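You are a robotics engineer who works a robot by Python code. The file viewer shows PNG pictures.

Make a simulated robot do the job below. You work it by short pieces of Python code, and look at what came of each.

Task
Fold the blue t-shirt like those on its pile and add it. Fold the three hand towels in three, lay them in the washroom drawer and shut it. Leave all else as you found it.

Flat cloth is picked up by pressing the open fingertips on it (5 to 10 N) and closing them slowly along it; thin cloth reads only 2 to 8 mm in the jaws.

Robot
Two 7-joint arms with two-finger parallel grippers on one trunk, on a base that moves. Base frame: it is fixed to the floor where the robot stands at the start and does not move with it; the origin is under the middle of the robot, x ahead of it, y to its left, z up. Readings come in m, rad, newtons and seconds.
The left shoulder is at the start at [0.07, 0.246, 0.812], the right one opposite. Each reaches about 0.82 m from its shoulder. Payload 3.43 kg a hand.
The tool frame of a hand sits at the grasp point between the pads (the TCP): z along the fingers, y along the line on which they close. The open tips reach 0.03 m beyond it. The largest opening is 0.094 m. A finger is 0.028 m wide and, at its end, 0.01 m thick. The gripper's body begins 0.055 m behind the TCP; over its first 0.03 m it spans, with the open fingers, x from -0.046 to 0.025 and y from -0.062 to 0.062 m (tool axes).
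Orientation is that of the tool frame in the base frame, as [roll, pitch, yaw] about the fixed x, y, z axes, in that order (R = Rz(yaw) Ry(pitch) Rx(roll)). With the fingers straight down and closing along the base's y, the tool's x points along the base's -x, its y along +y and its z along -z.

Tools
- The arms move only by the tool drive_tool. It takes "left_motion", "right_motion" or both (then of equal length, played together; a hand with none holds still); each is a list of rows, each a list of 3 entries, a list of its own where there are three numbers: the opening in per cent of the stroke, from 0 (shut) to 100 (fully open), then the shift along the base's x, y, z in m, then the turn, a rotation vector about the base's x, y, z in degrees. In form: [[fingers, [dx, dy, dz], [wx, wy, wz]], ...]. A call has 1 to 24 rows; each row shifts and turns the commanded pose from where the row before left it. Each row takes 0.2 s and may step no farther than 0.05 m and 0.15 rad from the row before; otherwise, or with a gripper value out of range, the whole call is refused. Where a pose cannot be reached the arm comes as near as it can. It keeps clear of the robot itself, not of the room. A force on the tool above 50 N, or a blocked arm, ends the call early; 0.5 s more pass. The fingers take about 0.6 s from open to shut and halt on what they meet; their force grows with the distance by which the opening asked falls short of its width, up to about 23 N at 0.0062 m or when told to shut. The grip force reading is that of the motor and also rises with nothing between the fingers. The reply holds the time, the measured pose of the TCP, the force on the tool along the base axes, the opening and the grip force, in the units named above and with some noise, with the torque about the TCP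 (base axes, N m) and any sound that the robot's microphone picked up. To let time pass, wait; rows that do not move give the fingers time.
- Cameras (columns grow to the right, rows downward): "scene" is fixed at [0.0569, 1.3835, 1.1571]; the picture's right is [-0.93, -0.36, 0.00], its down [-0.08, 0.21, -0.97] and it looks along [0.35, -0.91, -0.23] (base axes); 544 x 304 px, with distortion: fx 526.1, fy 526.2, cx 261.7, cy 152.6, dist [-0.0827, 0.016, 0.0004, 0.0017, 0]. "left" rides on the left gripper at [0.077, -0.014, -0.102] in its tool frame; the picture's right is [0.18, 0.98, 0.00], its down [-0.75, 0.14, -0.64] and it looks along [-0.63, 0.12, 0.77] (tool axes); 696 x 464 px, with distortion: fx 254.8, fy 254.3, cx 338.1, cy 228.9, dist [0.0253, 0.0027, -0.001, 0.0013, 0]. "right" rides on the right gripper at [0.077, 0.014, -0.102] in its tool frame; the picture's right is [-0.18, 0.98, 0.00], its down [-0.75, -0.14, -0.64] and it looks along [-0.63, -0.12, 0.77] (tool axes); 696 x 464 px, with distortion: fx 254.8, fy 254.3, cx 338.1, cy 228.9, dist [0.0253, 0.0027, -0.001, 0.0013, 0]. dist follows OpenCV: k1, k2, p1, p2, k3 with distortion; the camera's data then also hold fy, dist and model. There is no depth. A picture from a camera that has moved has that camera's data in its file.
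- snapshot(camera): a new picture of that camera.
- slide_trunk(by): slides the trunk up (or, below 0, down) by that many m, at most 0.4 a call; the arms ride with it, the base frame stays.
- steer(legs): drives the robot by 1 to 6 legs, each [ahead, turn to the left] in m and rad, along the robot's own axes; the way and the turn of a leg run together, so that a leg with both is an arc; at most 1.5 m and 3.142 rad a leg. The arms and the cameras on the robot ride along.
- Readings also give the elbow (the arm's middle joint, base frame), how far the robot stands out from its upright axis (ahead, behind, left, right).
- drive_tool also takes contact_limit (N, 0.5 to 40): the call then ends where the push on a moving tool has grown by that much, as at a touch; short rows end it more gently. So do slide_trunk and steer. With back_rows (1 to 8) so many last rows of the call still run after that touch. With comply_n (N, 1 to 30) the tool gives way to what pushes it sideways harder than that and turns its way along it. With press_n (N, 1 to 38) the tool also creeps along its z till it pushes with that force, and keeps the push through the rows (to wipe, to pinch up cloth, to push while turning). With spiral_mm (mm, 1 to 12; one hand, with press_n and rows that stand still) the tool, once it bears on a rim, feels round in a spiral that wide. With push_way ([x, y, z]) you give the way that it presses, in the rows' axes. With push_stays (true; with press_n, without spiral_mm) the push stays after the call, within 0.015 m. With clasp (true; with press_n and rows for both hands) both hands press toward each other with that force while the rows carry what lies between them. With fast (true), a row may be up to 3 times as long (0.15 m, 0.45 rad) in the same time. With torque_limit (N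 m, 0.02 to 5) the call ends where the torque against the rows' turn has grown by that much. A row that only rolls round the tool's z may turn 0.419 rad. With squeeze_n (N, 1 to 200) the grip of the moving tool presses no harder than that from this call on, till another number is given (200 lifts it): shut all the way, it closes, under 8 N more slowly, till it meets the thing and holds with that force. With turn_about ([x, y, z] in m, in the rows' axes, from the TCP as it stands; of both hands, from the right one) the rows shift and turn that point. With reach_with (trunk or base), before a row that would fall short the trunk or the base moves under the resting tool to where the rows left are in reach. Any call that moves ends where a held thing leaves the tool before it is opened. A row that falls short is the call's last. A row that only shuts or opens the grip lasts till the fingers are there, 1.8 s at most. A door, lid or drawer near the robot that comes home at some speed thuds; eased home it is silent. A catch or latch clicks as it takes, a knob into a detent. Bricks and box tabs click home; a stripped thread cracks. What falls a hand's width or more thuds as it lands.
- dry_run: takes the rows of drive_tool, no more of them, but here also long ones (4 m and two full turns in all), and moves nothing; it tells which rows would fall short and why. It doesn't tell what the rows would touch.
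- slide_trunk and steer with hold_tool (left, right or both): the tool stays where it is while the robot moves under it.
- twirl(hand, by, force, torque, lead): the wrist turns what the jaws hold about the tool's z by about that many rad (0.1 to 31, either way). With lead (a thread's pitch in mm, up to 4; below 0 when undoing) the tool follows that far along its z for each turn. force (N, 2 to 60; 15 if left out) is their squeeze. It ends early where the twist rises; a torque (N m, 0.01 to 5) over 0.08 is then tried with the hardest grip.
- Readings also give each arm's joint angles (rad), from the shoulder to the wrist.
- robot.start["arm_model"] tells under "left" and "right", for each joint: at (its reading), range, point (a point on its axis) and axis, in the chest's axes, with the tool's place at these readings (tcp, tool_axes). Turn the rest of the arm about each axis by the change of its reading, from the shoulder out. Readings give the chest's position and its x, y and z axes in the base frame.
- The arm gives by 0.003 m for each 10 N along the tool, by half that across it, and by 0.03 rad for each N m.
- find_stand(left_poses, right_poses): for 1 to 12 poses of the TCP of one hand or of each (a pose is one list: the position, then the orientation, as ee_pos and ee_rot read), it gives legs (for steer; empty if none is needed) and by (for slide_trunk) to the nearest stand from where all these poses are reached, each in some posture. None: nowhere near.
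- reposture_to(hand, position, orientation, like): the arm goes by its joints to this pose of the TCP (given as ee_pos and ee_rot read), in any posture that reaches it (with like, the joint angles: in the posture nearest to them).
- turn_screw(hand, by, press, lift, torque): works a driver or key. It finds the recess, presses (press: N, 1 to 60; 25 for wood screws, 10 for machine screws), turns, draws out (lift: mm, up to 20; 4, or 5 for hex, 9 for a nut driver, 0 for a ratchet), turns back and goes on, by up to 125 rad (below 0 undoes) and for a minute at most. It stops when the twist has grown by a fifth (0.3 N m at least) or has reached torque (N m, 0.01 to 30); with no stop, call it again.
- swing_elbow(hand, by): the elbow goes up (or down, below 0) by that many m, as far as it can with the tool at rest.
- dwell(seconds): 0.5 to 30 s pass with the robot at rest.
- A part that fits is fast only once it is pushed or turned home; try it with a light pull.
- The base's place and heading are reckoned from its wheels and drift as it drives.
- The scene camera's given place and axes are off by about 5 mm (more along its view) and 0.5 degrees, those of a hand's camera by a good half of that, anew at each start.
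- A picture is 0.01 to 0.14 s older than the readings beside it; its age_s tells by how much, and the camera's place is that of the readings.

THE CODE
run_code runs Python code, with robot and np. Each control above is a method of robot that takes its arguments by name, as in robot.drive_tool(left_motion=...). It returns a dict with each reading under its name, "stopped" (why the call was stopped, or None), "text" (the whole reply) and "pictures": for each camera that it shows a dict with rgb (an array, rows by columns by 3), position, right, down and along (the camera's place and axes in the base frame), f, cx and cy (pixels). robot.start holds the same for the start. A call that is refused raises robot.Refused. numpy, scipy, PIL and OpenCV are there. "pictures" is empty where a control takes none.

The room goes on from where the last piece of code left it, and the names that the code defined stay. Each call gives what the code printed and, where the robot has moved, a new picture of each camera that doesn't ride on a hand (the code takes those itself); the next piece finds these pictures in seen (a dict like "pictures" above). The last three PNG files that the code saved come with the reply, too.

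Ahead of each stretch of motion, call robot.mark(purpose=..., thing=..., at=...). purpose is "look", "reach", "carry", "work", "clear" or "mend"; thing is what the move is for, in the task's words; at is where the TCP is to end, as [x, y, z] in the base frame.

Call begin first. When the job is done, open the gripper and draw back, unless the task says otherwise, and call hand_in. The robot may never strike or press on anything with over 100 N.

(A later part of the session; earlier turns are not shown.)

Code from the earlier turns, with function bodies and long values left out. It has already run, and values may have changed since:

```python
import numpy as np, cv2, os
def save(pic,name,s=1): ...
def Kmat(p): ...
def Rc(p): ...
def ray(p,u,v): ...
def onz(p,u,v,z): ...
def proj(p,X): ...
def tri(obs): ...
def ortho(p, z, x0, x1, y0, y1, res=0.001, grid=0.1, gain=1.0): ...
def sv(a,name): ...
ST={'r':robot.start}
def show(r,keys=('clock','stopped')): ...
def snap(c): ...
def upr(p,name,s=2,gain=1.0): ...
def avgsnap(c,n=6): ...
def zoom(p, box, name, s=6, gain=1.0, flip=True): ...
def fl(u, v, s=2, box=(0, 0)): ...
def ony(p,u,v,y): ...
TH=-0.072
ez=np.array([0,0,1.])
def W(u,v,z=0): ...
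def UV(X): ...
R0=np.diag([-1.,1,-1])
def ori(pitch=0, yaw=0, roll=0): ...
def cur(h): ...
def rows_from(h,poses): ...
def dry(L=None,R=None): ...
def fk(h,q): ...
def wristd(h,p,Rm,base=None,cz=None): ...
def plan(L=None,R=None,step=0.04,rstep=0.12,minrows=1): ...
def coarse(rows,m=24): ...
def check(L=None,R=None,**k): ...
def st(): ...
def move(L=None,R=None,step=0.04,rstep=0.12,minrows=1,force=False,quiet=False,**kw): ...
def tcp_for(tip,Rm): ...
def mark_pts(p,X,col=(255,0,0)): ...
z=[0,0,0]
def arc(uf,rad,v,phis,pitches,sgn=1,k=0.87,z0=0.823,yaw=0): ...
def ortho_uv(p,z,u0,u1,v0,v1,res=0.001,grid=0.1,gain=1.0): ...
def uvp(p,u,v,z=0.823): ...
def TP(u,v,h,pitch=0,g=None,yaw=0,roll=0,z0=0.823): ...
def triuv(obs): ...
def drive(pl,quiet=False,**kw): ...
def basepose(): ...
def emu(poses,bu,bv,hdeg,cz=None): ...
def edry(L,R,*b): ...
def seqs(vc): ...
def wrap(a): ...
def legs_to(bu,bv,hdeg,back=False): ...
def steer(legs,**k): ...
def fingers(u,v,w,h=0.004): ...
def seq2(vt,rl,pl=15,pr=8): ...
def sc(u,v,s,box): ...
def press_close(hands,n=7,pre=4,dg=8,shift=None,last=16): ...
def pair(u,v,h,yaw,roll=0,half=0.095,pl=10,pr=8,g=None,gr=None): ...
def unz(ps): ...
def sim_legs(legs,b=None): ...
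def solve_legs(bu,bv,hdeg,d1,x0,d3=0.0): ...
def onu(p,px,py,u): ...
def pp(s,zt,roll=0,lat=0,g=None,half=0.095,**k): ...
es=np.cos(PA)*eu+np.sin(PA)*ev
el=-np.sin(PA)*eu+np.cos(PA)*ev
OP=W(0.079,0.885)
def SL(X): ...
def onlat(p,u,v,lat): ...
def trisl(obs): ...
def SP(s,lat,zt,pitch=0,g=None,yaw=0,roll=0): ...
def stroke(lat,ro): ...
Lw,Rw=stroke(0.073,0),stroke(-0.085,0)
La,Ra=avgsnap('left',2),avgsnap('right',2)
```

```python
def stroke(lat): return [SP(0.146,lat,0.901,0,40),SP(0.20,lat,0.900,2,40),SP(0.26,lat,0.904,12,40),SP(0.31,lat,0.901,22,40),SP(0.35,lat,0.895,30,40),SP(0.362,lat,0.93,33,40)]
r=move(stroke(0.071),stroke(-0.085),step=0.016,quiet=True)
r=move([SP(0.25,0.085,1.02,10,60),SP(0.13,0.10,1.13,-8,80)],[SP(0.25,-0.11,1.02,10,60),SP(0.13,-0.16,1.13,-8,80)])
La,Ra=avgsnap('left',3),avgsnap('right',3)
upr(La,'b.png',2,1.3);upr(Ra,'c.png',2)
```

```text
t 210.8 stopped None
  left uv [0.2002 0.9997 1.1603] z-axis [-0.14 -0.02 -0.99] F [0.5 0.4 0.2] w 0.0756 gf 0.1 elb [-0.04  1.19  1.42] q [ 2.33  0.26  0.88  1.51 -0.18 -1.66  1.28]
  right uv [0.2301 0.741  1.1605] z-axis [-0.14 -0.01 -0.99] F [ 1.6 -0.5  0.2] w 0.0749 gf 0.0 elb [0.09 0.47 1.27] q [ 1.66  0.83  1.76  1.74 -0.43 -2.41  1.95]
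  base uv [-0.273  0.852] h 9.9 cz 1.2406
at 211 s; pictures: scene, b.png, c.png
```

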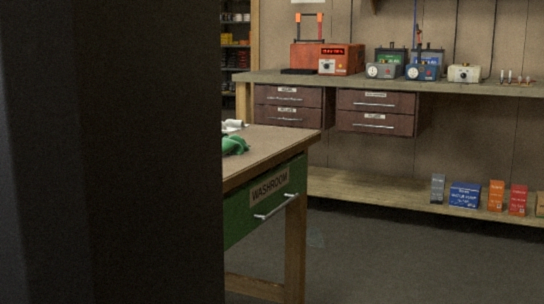

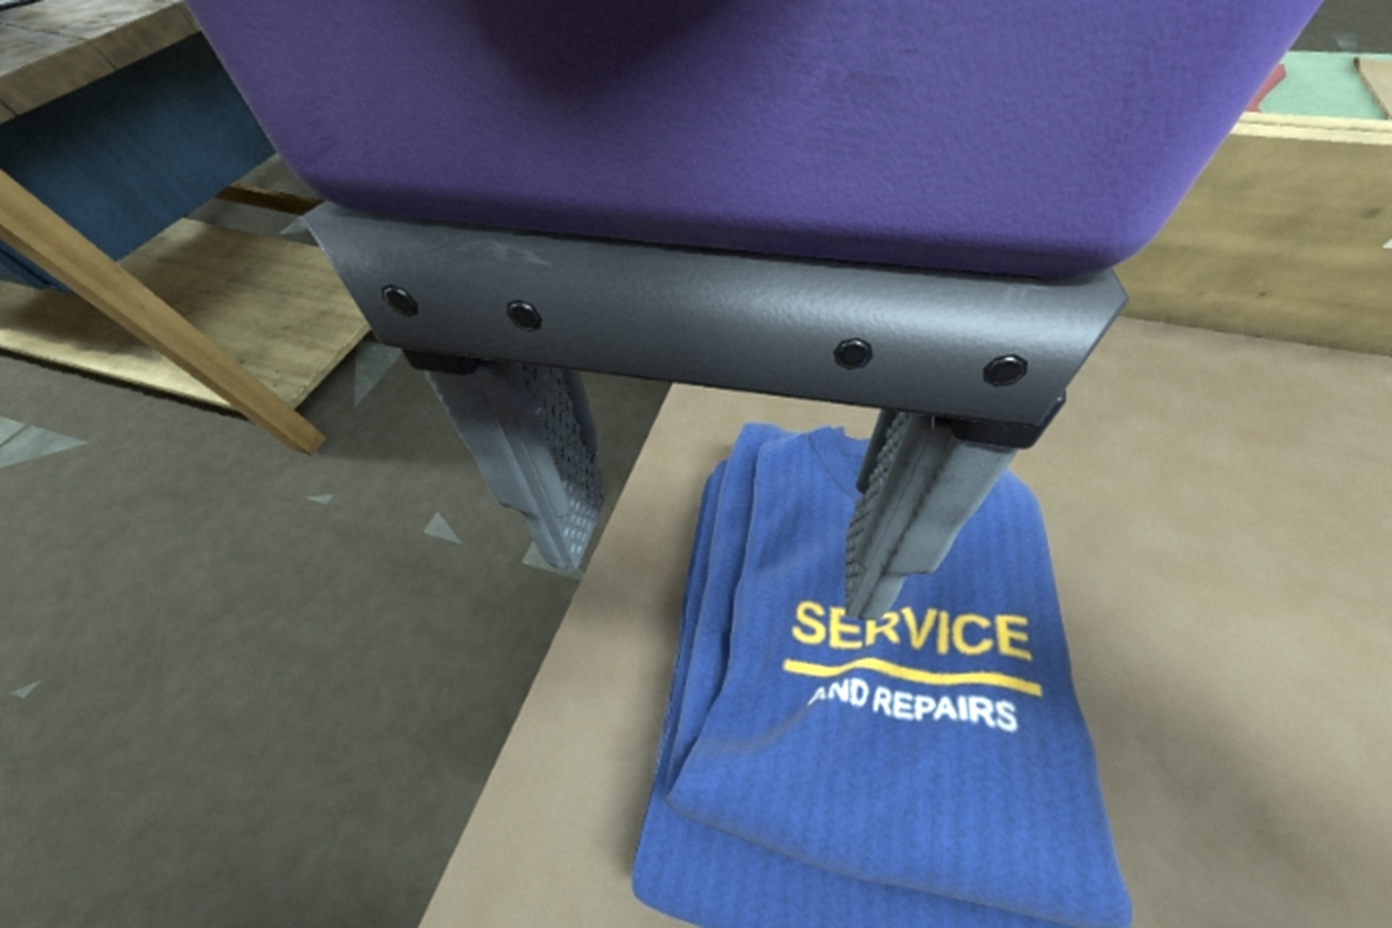

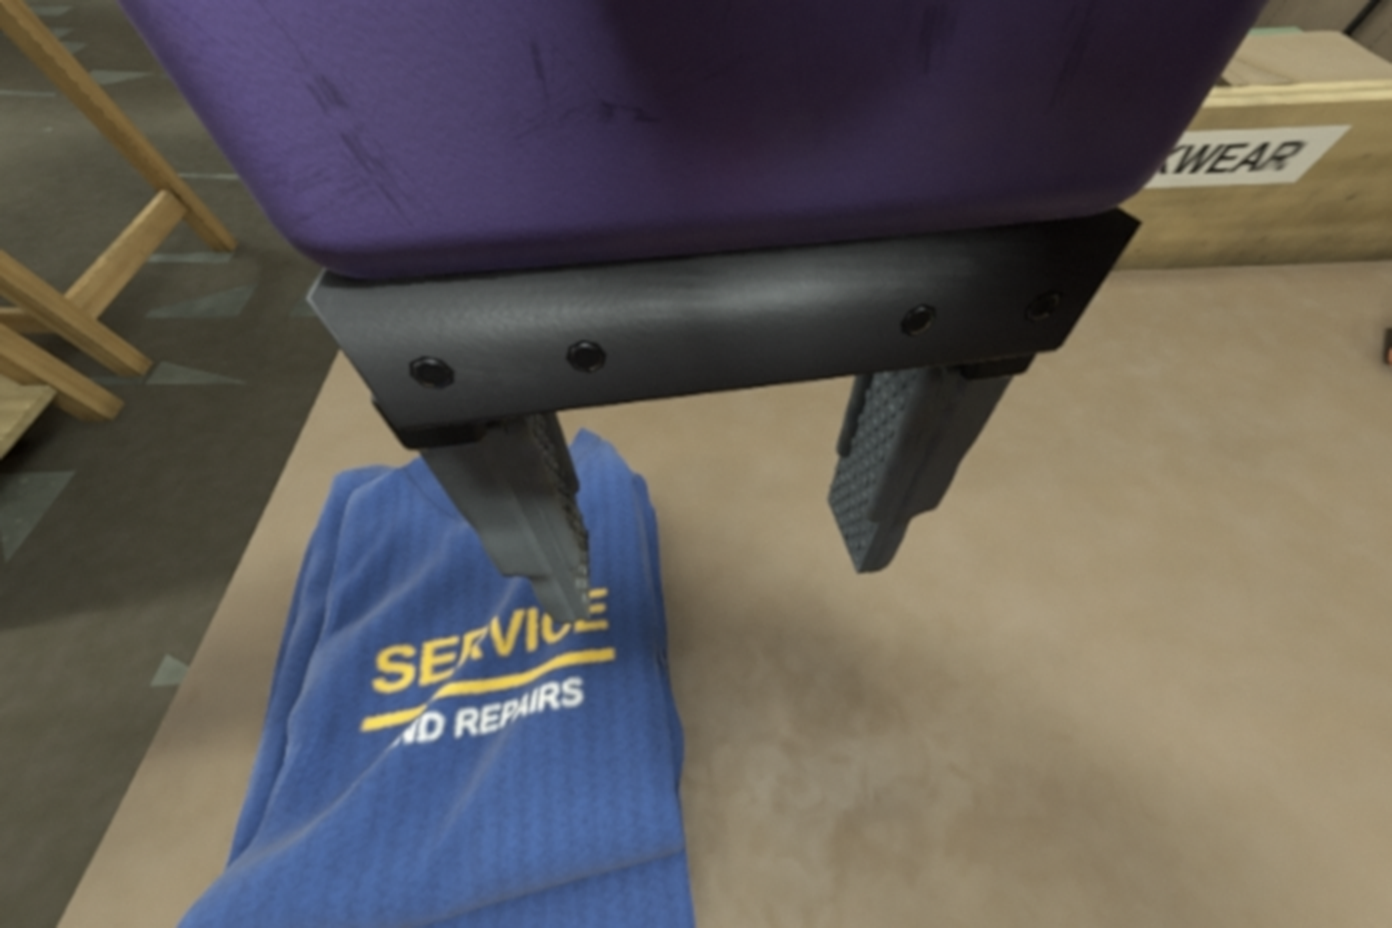

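```python
def ortho_f(p,z,Org,e1,e2,u0,u1,v0,v1,res=0.001,grid=0.1,gain=1.0):
    q=dict(p);B=np.array([e1,e2,ez]);q['position']=B@(np.array(p['position'])-Org)
    for k in ('right','down','along'): q[k]=B@np.array(p[k])
    return ortho(q,z,u0,u1,v0,v1,res,grid,gain)
a=ortho_f(La,0.892,OP,es,el,-0.05,0.5,-0.22,0.22,0.0006,0.05,1.3);b=ortho_f(Ra,0.892,OP,es,el,-0.05,0.5,-0.22,0.22,0.0006,0.05,1.1)
sv(np.hstack([a,b]),'a.png')
print('bar left',trisl([(La,*fl(785,665)),(Ra,*fl(363,725))]),'bar right',trisl([(La,*fl(1042,689)),(Ra,*fl(613,654))]))
```

```text
bar left (array([0.148, 0.06 , 0.895]), [0.0002, 0.0002]) bar right (array([ 0.16 , -0.101,  0.911]), [0.0011, 0.0011])
at 211 s; pictures: a.png
```

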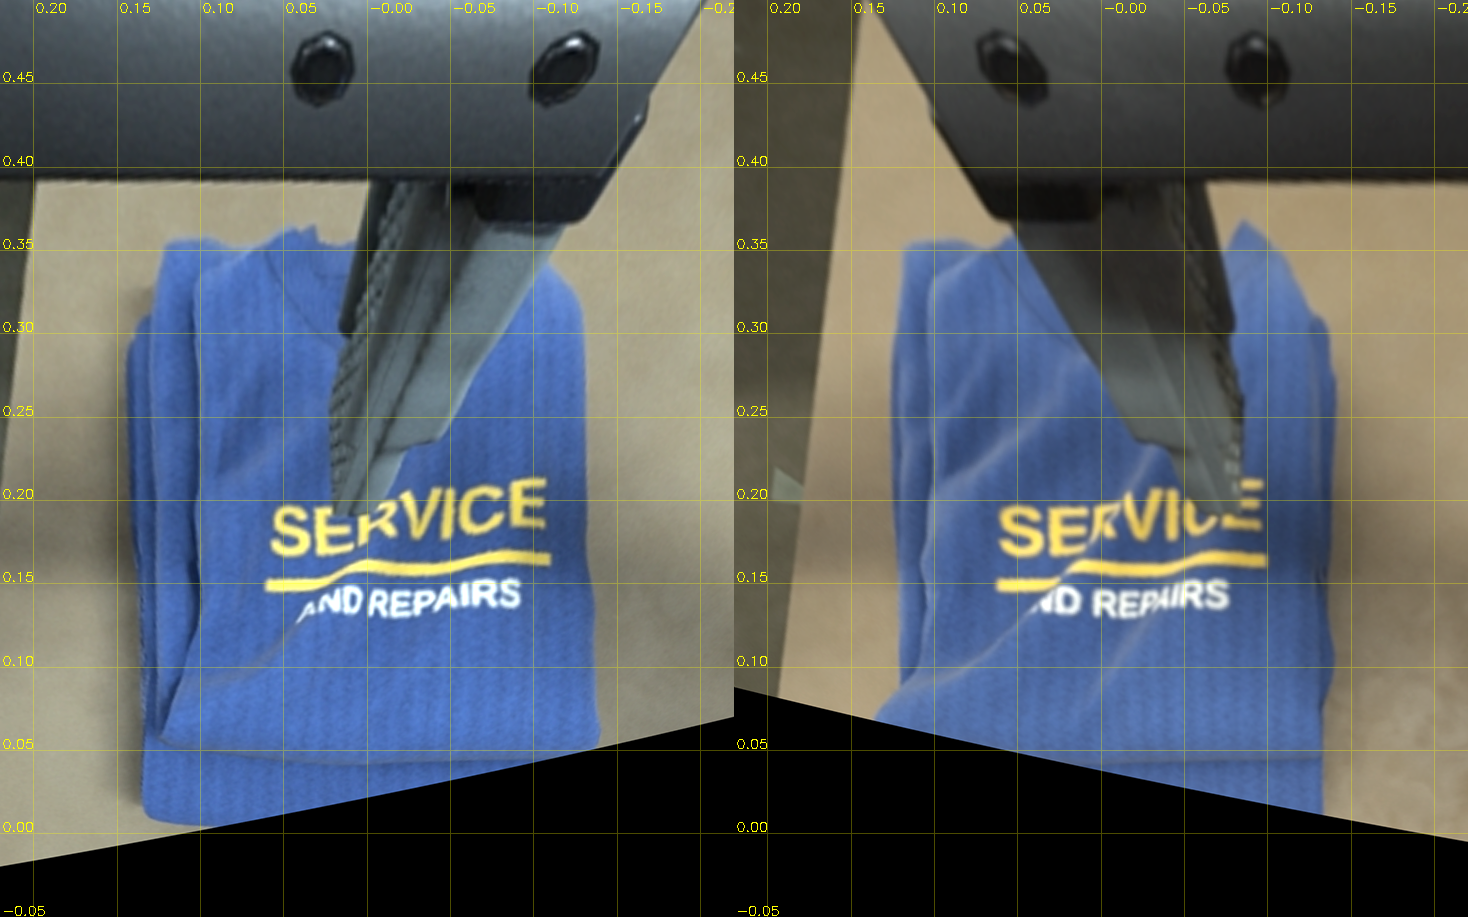

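```python
robot.mark(purpose='mend',thing='blue t-shirt: square it on the pile',at=list(OP+0.045*es+0.92*ez))
r=move([SP(0.09,0.07,0.96,0,60),SP(0.088,0.068,0.90,0,60)],[SP(0.09,-0.088,0.96,0,60),SP(0.088,-0.088,0.90,0,60)],step=[0.04,0.025],quiet=True)
r=drive({'left':[[60,z,z]]*4,'right':[[60,z,z]]*4},press_n=2.5,push_way=[0,0,-1],push_stays=True)
dl=[float(a) for a in (-0.042*es+0.010*el)/6];dr=[float(a) for a in (-0.046*es)/6]
r=drive({'left':[[60,dl,z]]*6,'right':[[60,dr,z]]*6},press_n=2.5,push_way=[0,0,-1])
robot.mark(purpose='clear',thing='blue t-shirt on its pile',at=list(OP+0.1*es+1.18*ez))
r=move([SP(0.046,0.08,0.95,0,60),SP(0.10,0.04,1.16,-8,100)],[SP(0.042,-0.09,0.95,0,60),SP(0.10,-0.22,1.16,-8,100)])
La,Ra=avgsnap('left',3),avgsnap('right',3)
a=ortho_f(La,0.892,OP,es,el,-0.05,0.5,-0.22,0.22,0.0006,0.05,1.3);b=ortho_f(Ra,0.892,OP,es,el,-0.05,0.5,-0.22,0.22,0.0006,0.05,1.1)
sv(np.hstack([a,b]),'a.png');upr(Ra,'b.png')
```

```text
t 214.8 stopped None
  left uv [0.1591 0.9626 0.9273] z-axis [ 0.  0. -1.] F [ 0.2 -0.4  0.5] w 0.0547 gf 0.0 elb [0.02 1.15 1.35] q [ 2.05  0.08  0.68  1.75 -0.83 -0.86  1.38]
  right uv [0.1773 0.8076 0.9285] z-axis [-0.  0. -1.] F [0.2 0.6 1. ] w 0.0547 gf 0.7 elb [0.08 0.49 1.13] q [ 1.08  0.72  1.76  1.93 -1.35 -1.9   1.84]
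  base uv [-0.273  0.852] h 9.9 cz 1.2406
t 216.6 stopped None
  left uv [0.1171 0.9679 0.9225] z-axis [ 0.  0. -1.] F [ 1.8 -0.6  1.3] w 0.0547 gf 0.4 elb [0.01 1.15 1.37] q [ 2.13  0.06  0.63  1.92 -0.92 -0.74  1.46]
  right uv [0.1315 0.8024 0.9252] z-axis [-0.  0. -1.] F [1.1 0.2 0.8] w 0.0547 gf 0.0 elb [0.07 0.47 1.14] q [ 1.08  0.78  1.69  2.09 -1.39 -1.87  1.95]
  base uv [-0.273  0.852] h 9.9 cz 1.2406
t 218.8 stopped None
  left uv [0.177  0.9364 1.19  ] z-axis [-0.14 -0.02 -0.99] F [0.2 0.2 0. ] w 0.0939 gf 0.0 elb [-0.04  1.16  1.44] q [ 2.4   0.14  0.93  1.5  -0.06 -1.67  1.37]
  right uv [0.2072 0.6785 1.1895] z-axis [-0.14 -0.02 -0.99] F [1.4 0.  0.1] w 0.0939 gf 0.1 elb [0.05 0.42 1.28] q [ 1.74  1.03  1.75  1.86 -0.26 -2.52  1.97]
  base uv [-0.273  0.852] h 9.9 cz 1.2417
at 219 s; pictures: scene, a.png, b.png
```

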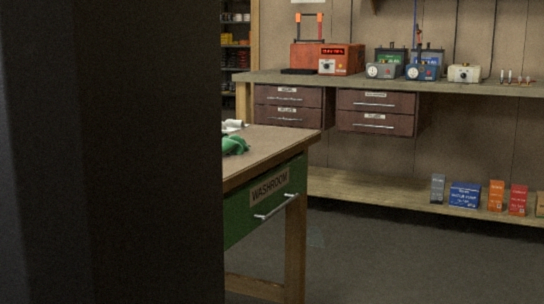

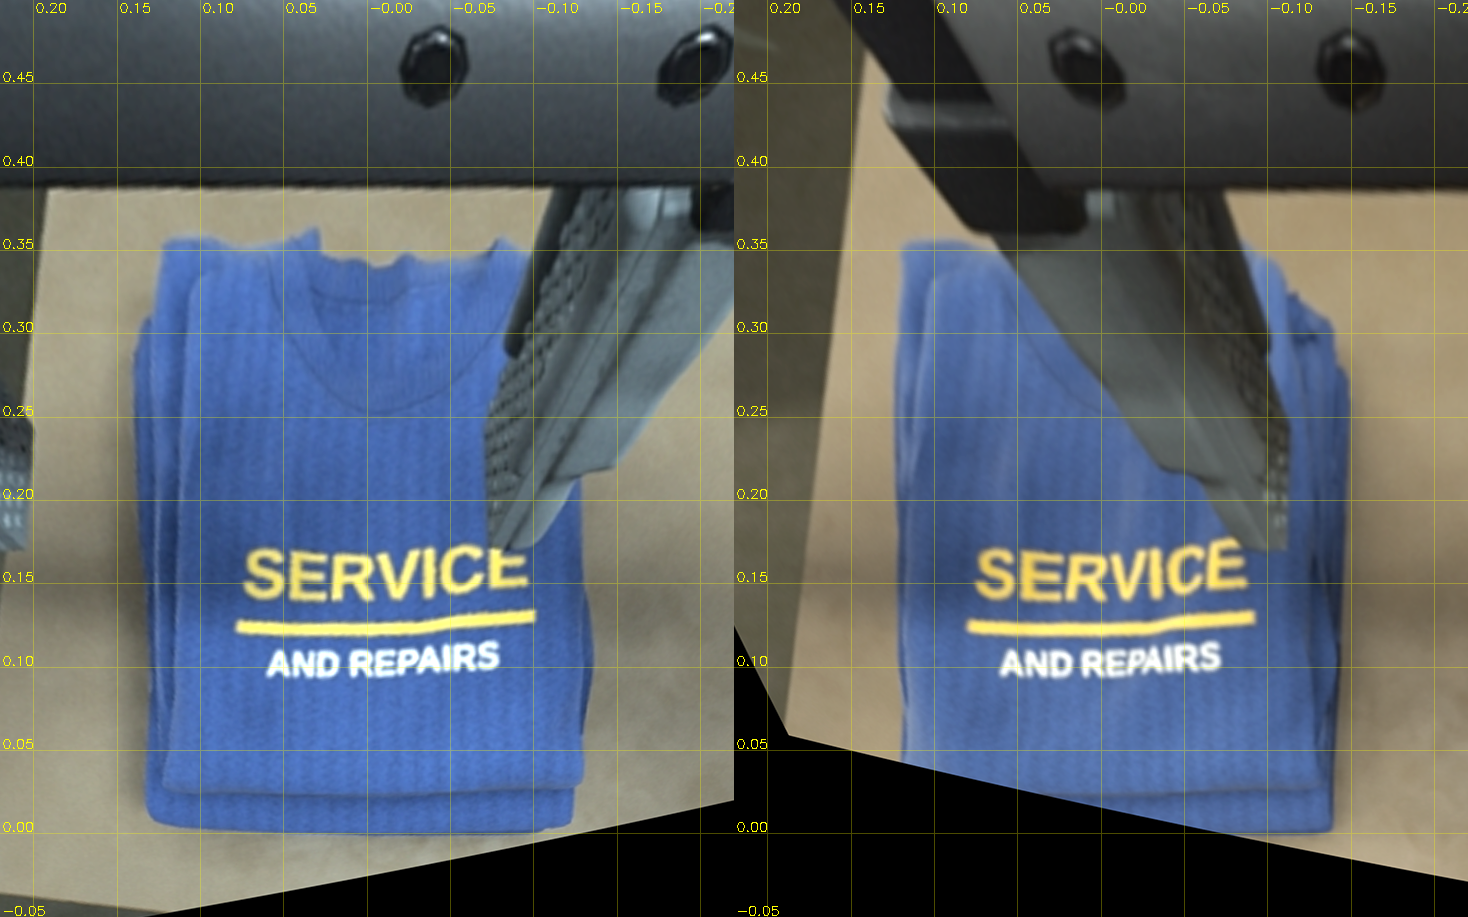

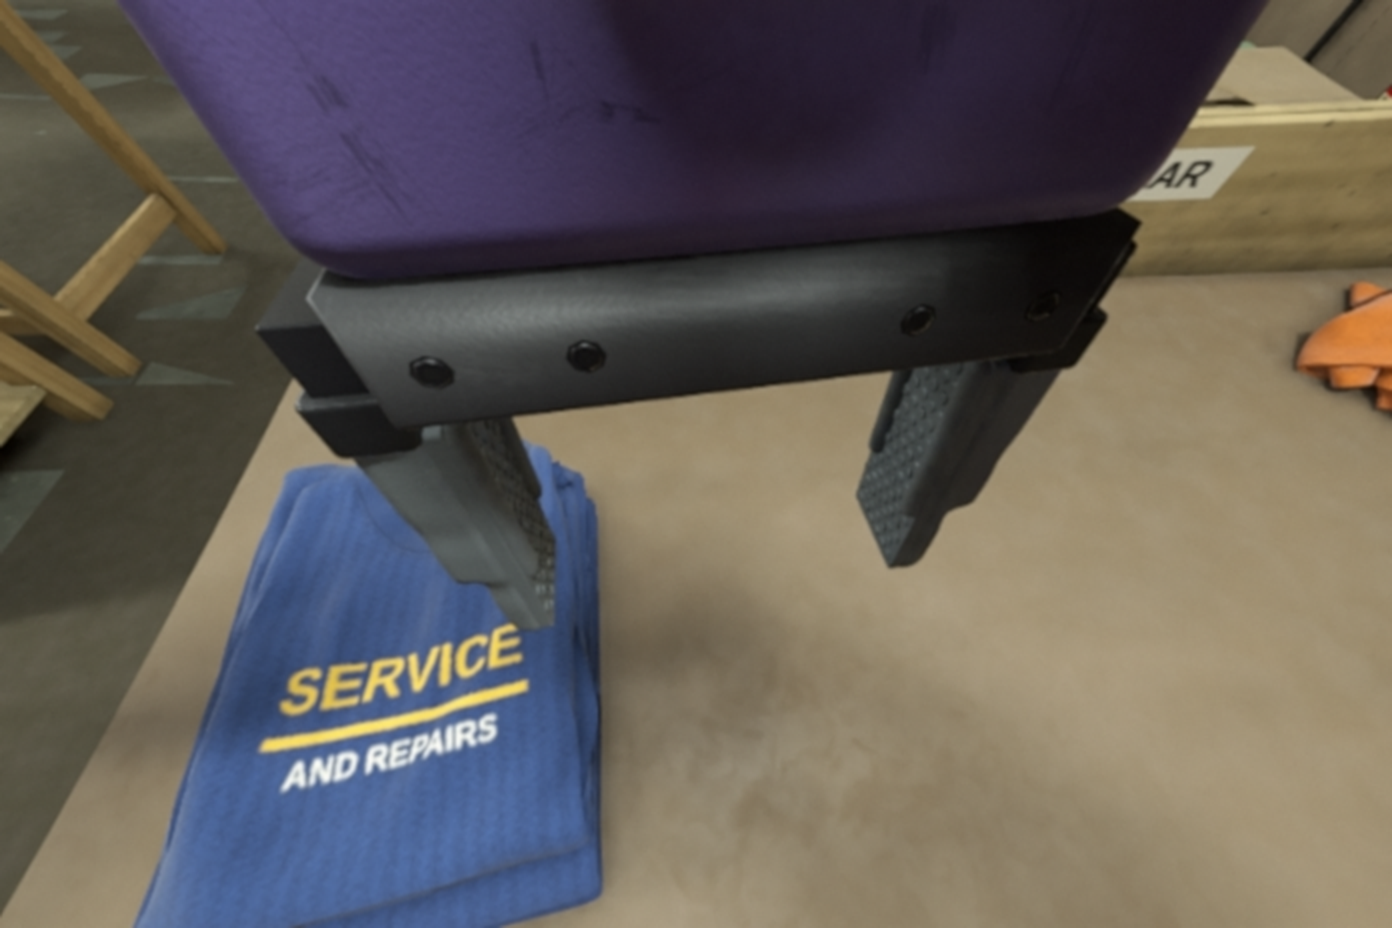

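```python
robot.mark(purpose='reach',thing='washroom drawer handle',at=list(W(-0.03,-0.19,0.672)))
lg=legs_to(-0.155,0.29,-78)[:2];print(lg)
r=steer(lg)
La,Ra=avgsnap('left',3),avgsnap('right',3)
upr(La,'a.png',2,1.3);upr(Ra,'b.png',2)
```

```text
[[0, -1.5387722447378287], [0.5705936932329525, 0]]
t 226.0 stopped None
  left uv [-0.0478 -0.1447  1.1903] z-axis [-0.03  0.14 -0.99] F [ 0.5 -0.7  0.1] w 0.0939 gf 0.1 elb [0.16 0.08 1.44] q [ 2.4   0.14  0.93  1.5  -0.06 -1.67  1.36]
  right uv [-0.3052 -0.1847  1.1902] z-axis [-0.02  0.13 -0.99] F [-0.1 -0.6  0. ] w 0.0939 gf 0.0 elb [-0.57 -0.04  1.28] q [ 1.75  1.03  1.75  1.86 -0.26 -2.52  1.97]
  base uv [-0.152  0.298] h -77.7 cz 1.2417
at 226 s; pictures: scene, a.png, b.png
```

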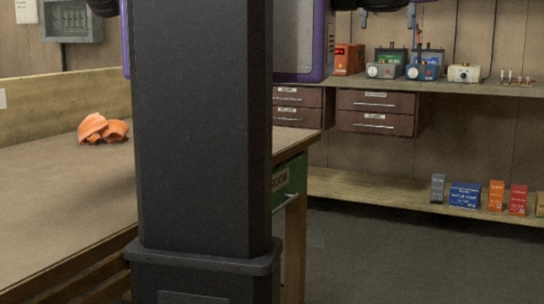

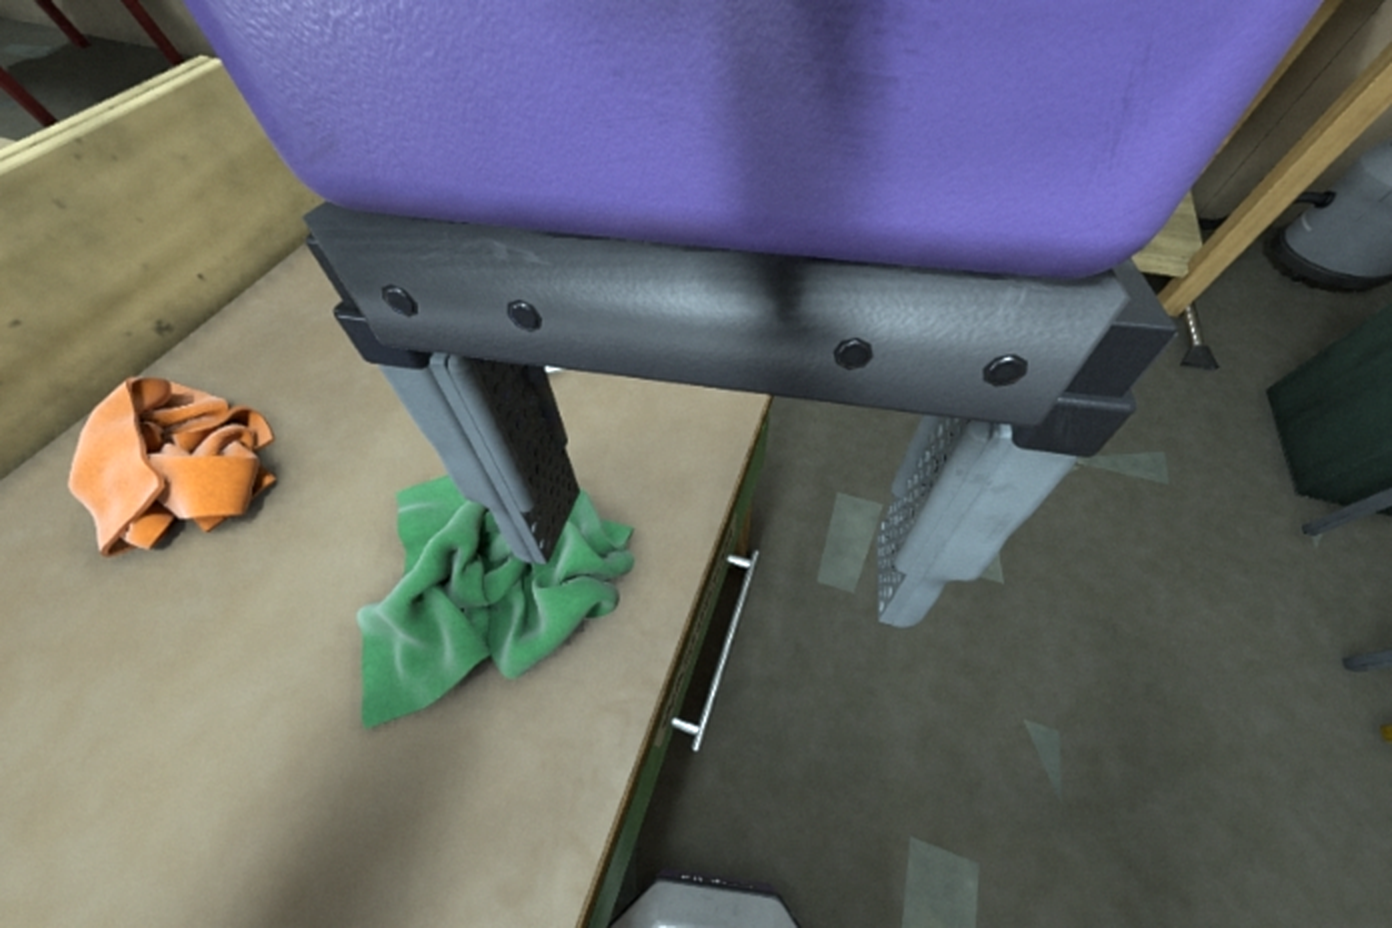

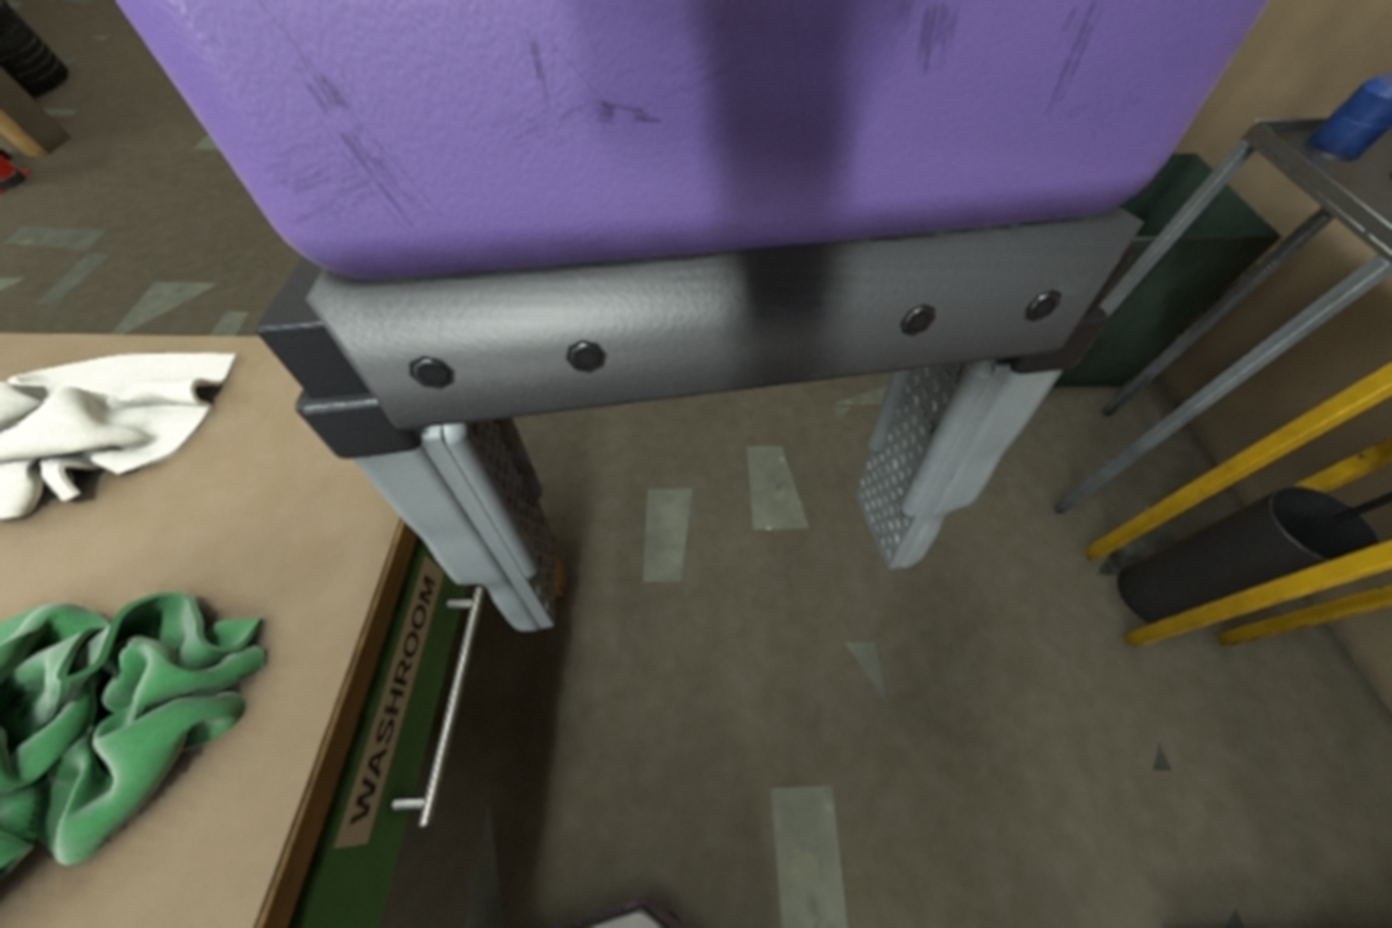

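```python
S=snap('scene'); La=snap('left'); Ra=snap('right')
import cv2
sv(cv2.resize(S['rgb'],None,fx=2.5,fy=2.5,interpolation=cv2.INTER_CUBIC),'s.png')
upr(La,'l.png'); upr(Ra,'r.png')
st()
```

```text
t 226.0 stopped None
  left uv [-0.0478 -0.1447  1.1903] z-axis [-0.03  0.14 -0.99] F [ 0.5 -0.7  0.1] w 0.0939 gf 0.1 elb [0.16 0.08 1.44] q [ 2.4   0.14  0.93  1.5  -0.06 -1.67  1.36]
  right uv [-0.3052 -0.1847  1.1902] z-axis [-0.02  0.13 -0.99] F [-0.1 -0.6  0. ] w 0.0939 gf 0.0 elb [-0.57 -0.04  1.28] q [ 1.75  1.03  1.75  1.86 -0.26 -2.52  1.97]
  base uv [-0.152  0.298] h -77.7 cz 1.2417
at 226 s; pictures: s.png, l.png, r.png
```

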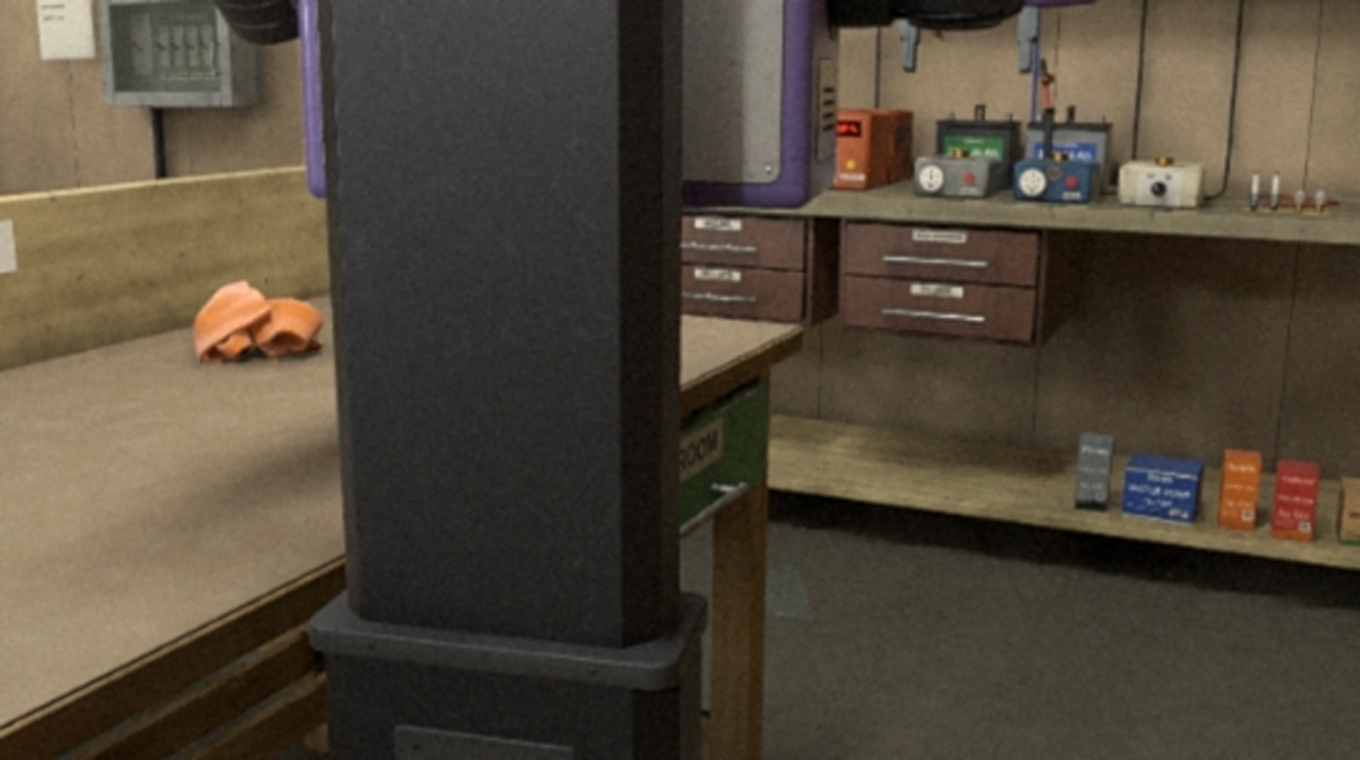

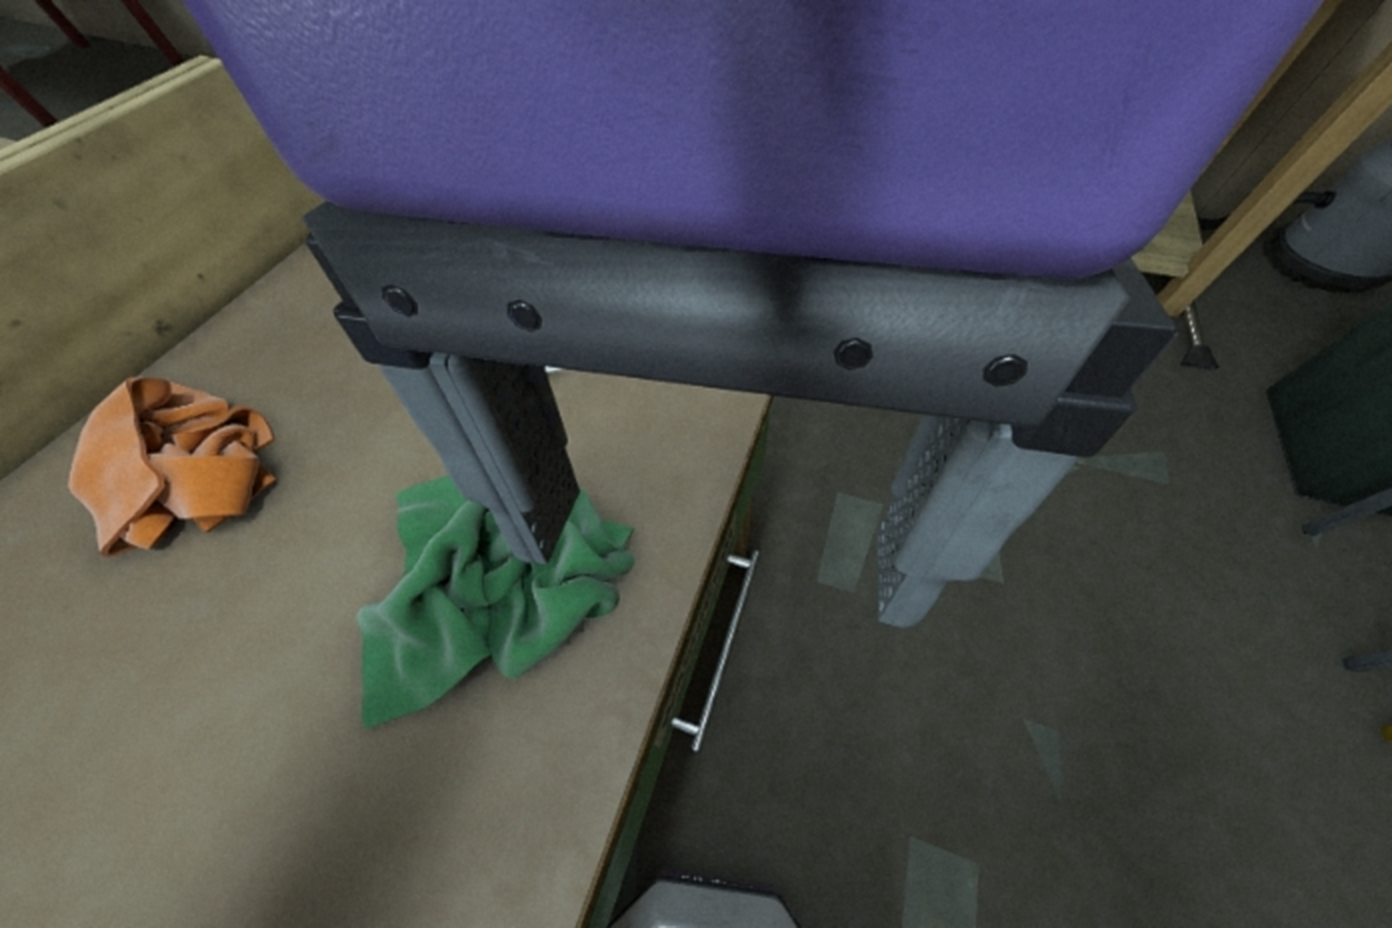

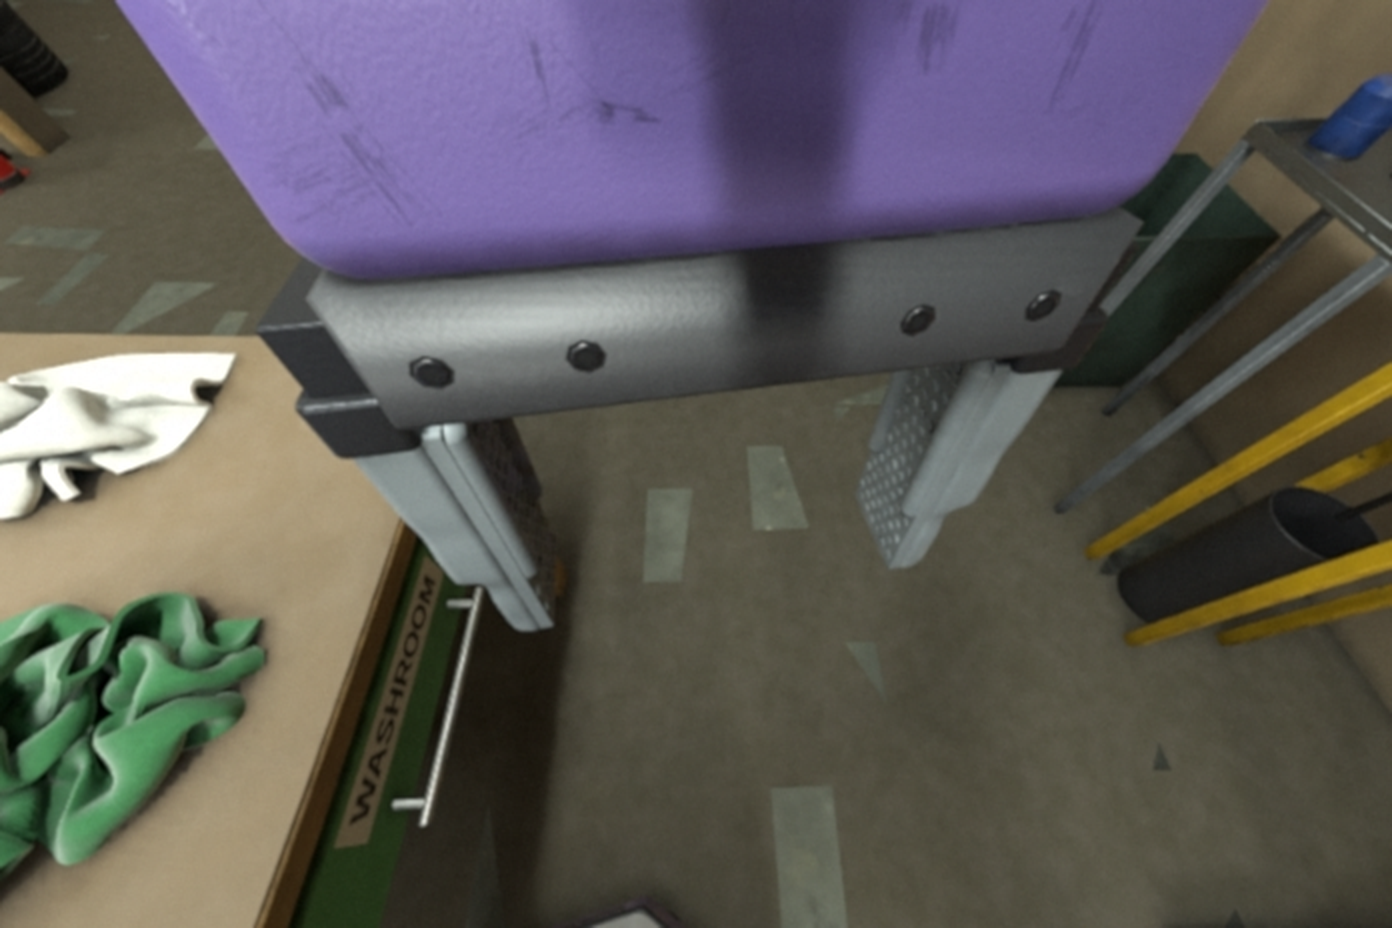

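```python
for nm,a,b in [('near end',(696,749),(423,824)),('far end',(756,551),(480,590)),('post near',(673,723),(394,805)),('post far',(729,560),(447,604)),('green c',(633,528),(262,619))]:
    print(nm,triuv([(La,*fl(*a)),(Ra,*fl(*b))]))
print(ST['r']['text'])
print(R0)
```

```text
near end (array([-0.0298, -0.108 ,  0.6727]), [0.0012, 0.0012])
far end (array([-0.0268, -0.3486,  0.6634]), [0.0033, 0.0033])
post near (array([ 0.0032, -0.1241,  0.672 ]), [0.0004, 0.0004])
post far (array([ 0.003 , -0.3247,  0.674 ]), [0.0002, 0.0002])
green c (array([ 0.0914, -0.2704,  0.819 ]), [0.0012, 0.0012])
clock: 226.0
left_ee_pos: [0.5143, 0.1331, 1.1903]
left_ee_rot: [-3.136, -0.141, 1.644]
left_ft_force: [0.5, -0.7, 0.1]
left_moment: [0.1, 0.06, 0.02]
left_gripper_width: 0.0939
left_gripper_force: 0.1
left_joint angles: [2.4, 0.143, 0.934, 1.499, -0.059, -1.669, 1.358]
left_elbow: [0.742, 0.346, 1.444]
right_ee_pos: [0.2547, 0.1117, 1.1902]
right_ee_rot: [3.141, -0.136, 1.653]
right_ft_force: [-0.1, -0.6, 0.0]
right_moment: [0.11, -0.01, -0.01]
right_gripper_width: 0.0939
right_gripper_force: 0.0
right_joint angles: [1.751, 1.028, 1.747, 1.864, -0.265, -2.515, 1.967]
right_elbow: [0.001, 0.278, 1.278]
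trunk travel left (down, up): [-0.822, 0.018]
robot x, y, heading: [0.4424, 0.5817, -1.428]
stands out: [0.54, 0.27, 0.34, 0.55]
chest position: [0.4406, 0.5857, 1.2417]
chest axes: [[0.1426, -0.9898, 0.0012], [0.9898, 0.1426, 0.0001], [-0.0003, 0.0012, 1.0]]
[[-1.  0.  0.]
 [ 0.  1.  0.]
 [ 0.  0. -1.]]
at 226 s; pictures: none, as the robot has not moved
```

```python
def HP(u,v,zz,roll,yaw=-90,pitch=0,g=None,back=0.015):
    Rm=ori(pitch,yaw,roll); return (W(u,v,zz)-back*Rm[:,2],Rm,g)
b=basepose();bu,bv=UV(b[:2])[:2];hd=np.degrees(b[2]-TH)
for cz in (1.2417,1.15,1.08):
    for roll in (55,65,75):
        Rw=[HP(-0.16,-0.21,0.85,roll-20,g=50),HP(-0.09,-0.21,0.70,roll,g=50),HP(-0.031,-0.21,0.672,roll,g=50),HP(-0.2,-0.21,0.672,roll,g=50),HP(-0.40,-0.21,0.672,roll,g=50)]
        print(cz,roll,edry(None,Rw,bu,bv,hd,cz)[:330])
```

```text
1.2417 55 every row is in reach
1.2417 65 right hand would fall short: row 3, 4, 5 (row 3: the arm is stretched; short by 0.029 m and 0.0 rad; the last pose is in reach with the trunk moved by -0.15 m)
1.2417 75 right hand would fall short: row 2, 3, 4, 5 (row 2: the arm is stretched; short by 0.005 m and 0.017 rad; the last pose is in reach with the trunk moved by -0.15 m)
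1.15 55 every row is in reach
1.15 65 every row is in reach
1.15 75 every row is in reach
1.08 55 every row is in reach
1.08 65 every row is in reach
1.08 75 every row is in reach
at 226 s; pictures: scene
```

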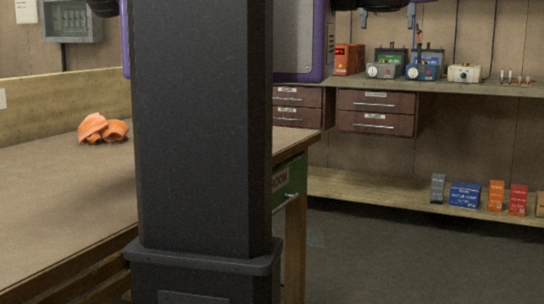

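```python
robot.mark(purpose='reach',thing='washroom drawer handle',at=[float(x) for x in HP(-0.031,-0.215,0.672,65)[0]])
r=robot.slide_trunk(by=-0.09);ST['r']=r
Rw=[HP(-0.19,-0.21,0.85,38,g=70),HP(-0.031,-0.215,0.672,65,g=42,back=0.075)]
move(None,Rw)
Lb=snap('left');Rb=snap('right');upr(Lb,'l.png');upr(Rb,'r.png')
```

```text
t 230.8 stopped None
  left uv [-0.0478 -0.1458  1.0997] z-axis [-0.03  0.14 -0.99] F [ 0.3 -0.4  0.1] w 0.0939 gf 0.2 elb [0.16 0.08 1.35] q [ 2.4   0.14  0.94  1.5  -0.06 -1.67  1.36]
  right uv [-0.0992 -0.2155  0.7031] z-axis [ 0.91  0.   -0.42] F [ 0.5  2.  -2.4] w 0.0391 gf 0.1 elb [-0.46  0.02  0.92] q [ 0.48  0.5   2.2   1.18 -0.86 -0.87  0.14]
  base uv [-0.152  0.298] h -77.7 cz 1.1524
at 231 s; pictures: scene, l.png, r.png
```

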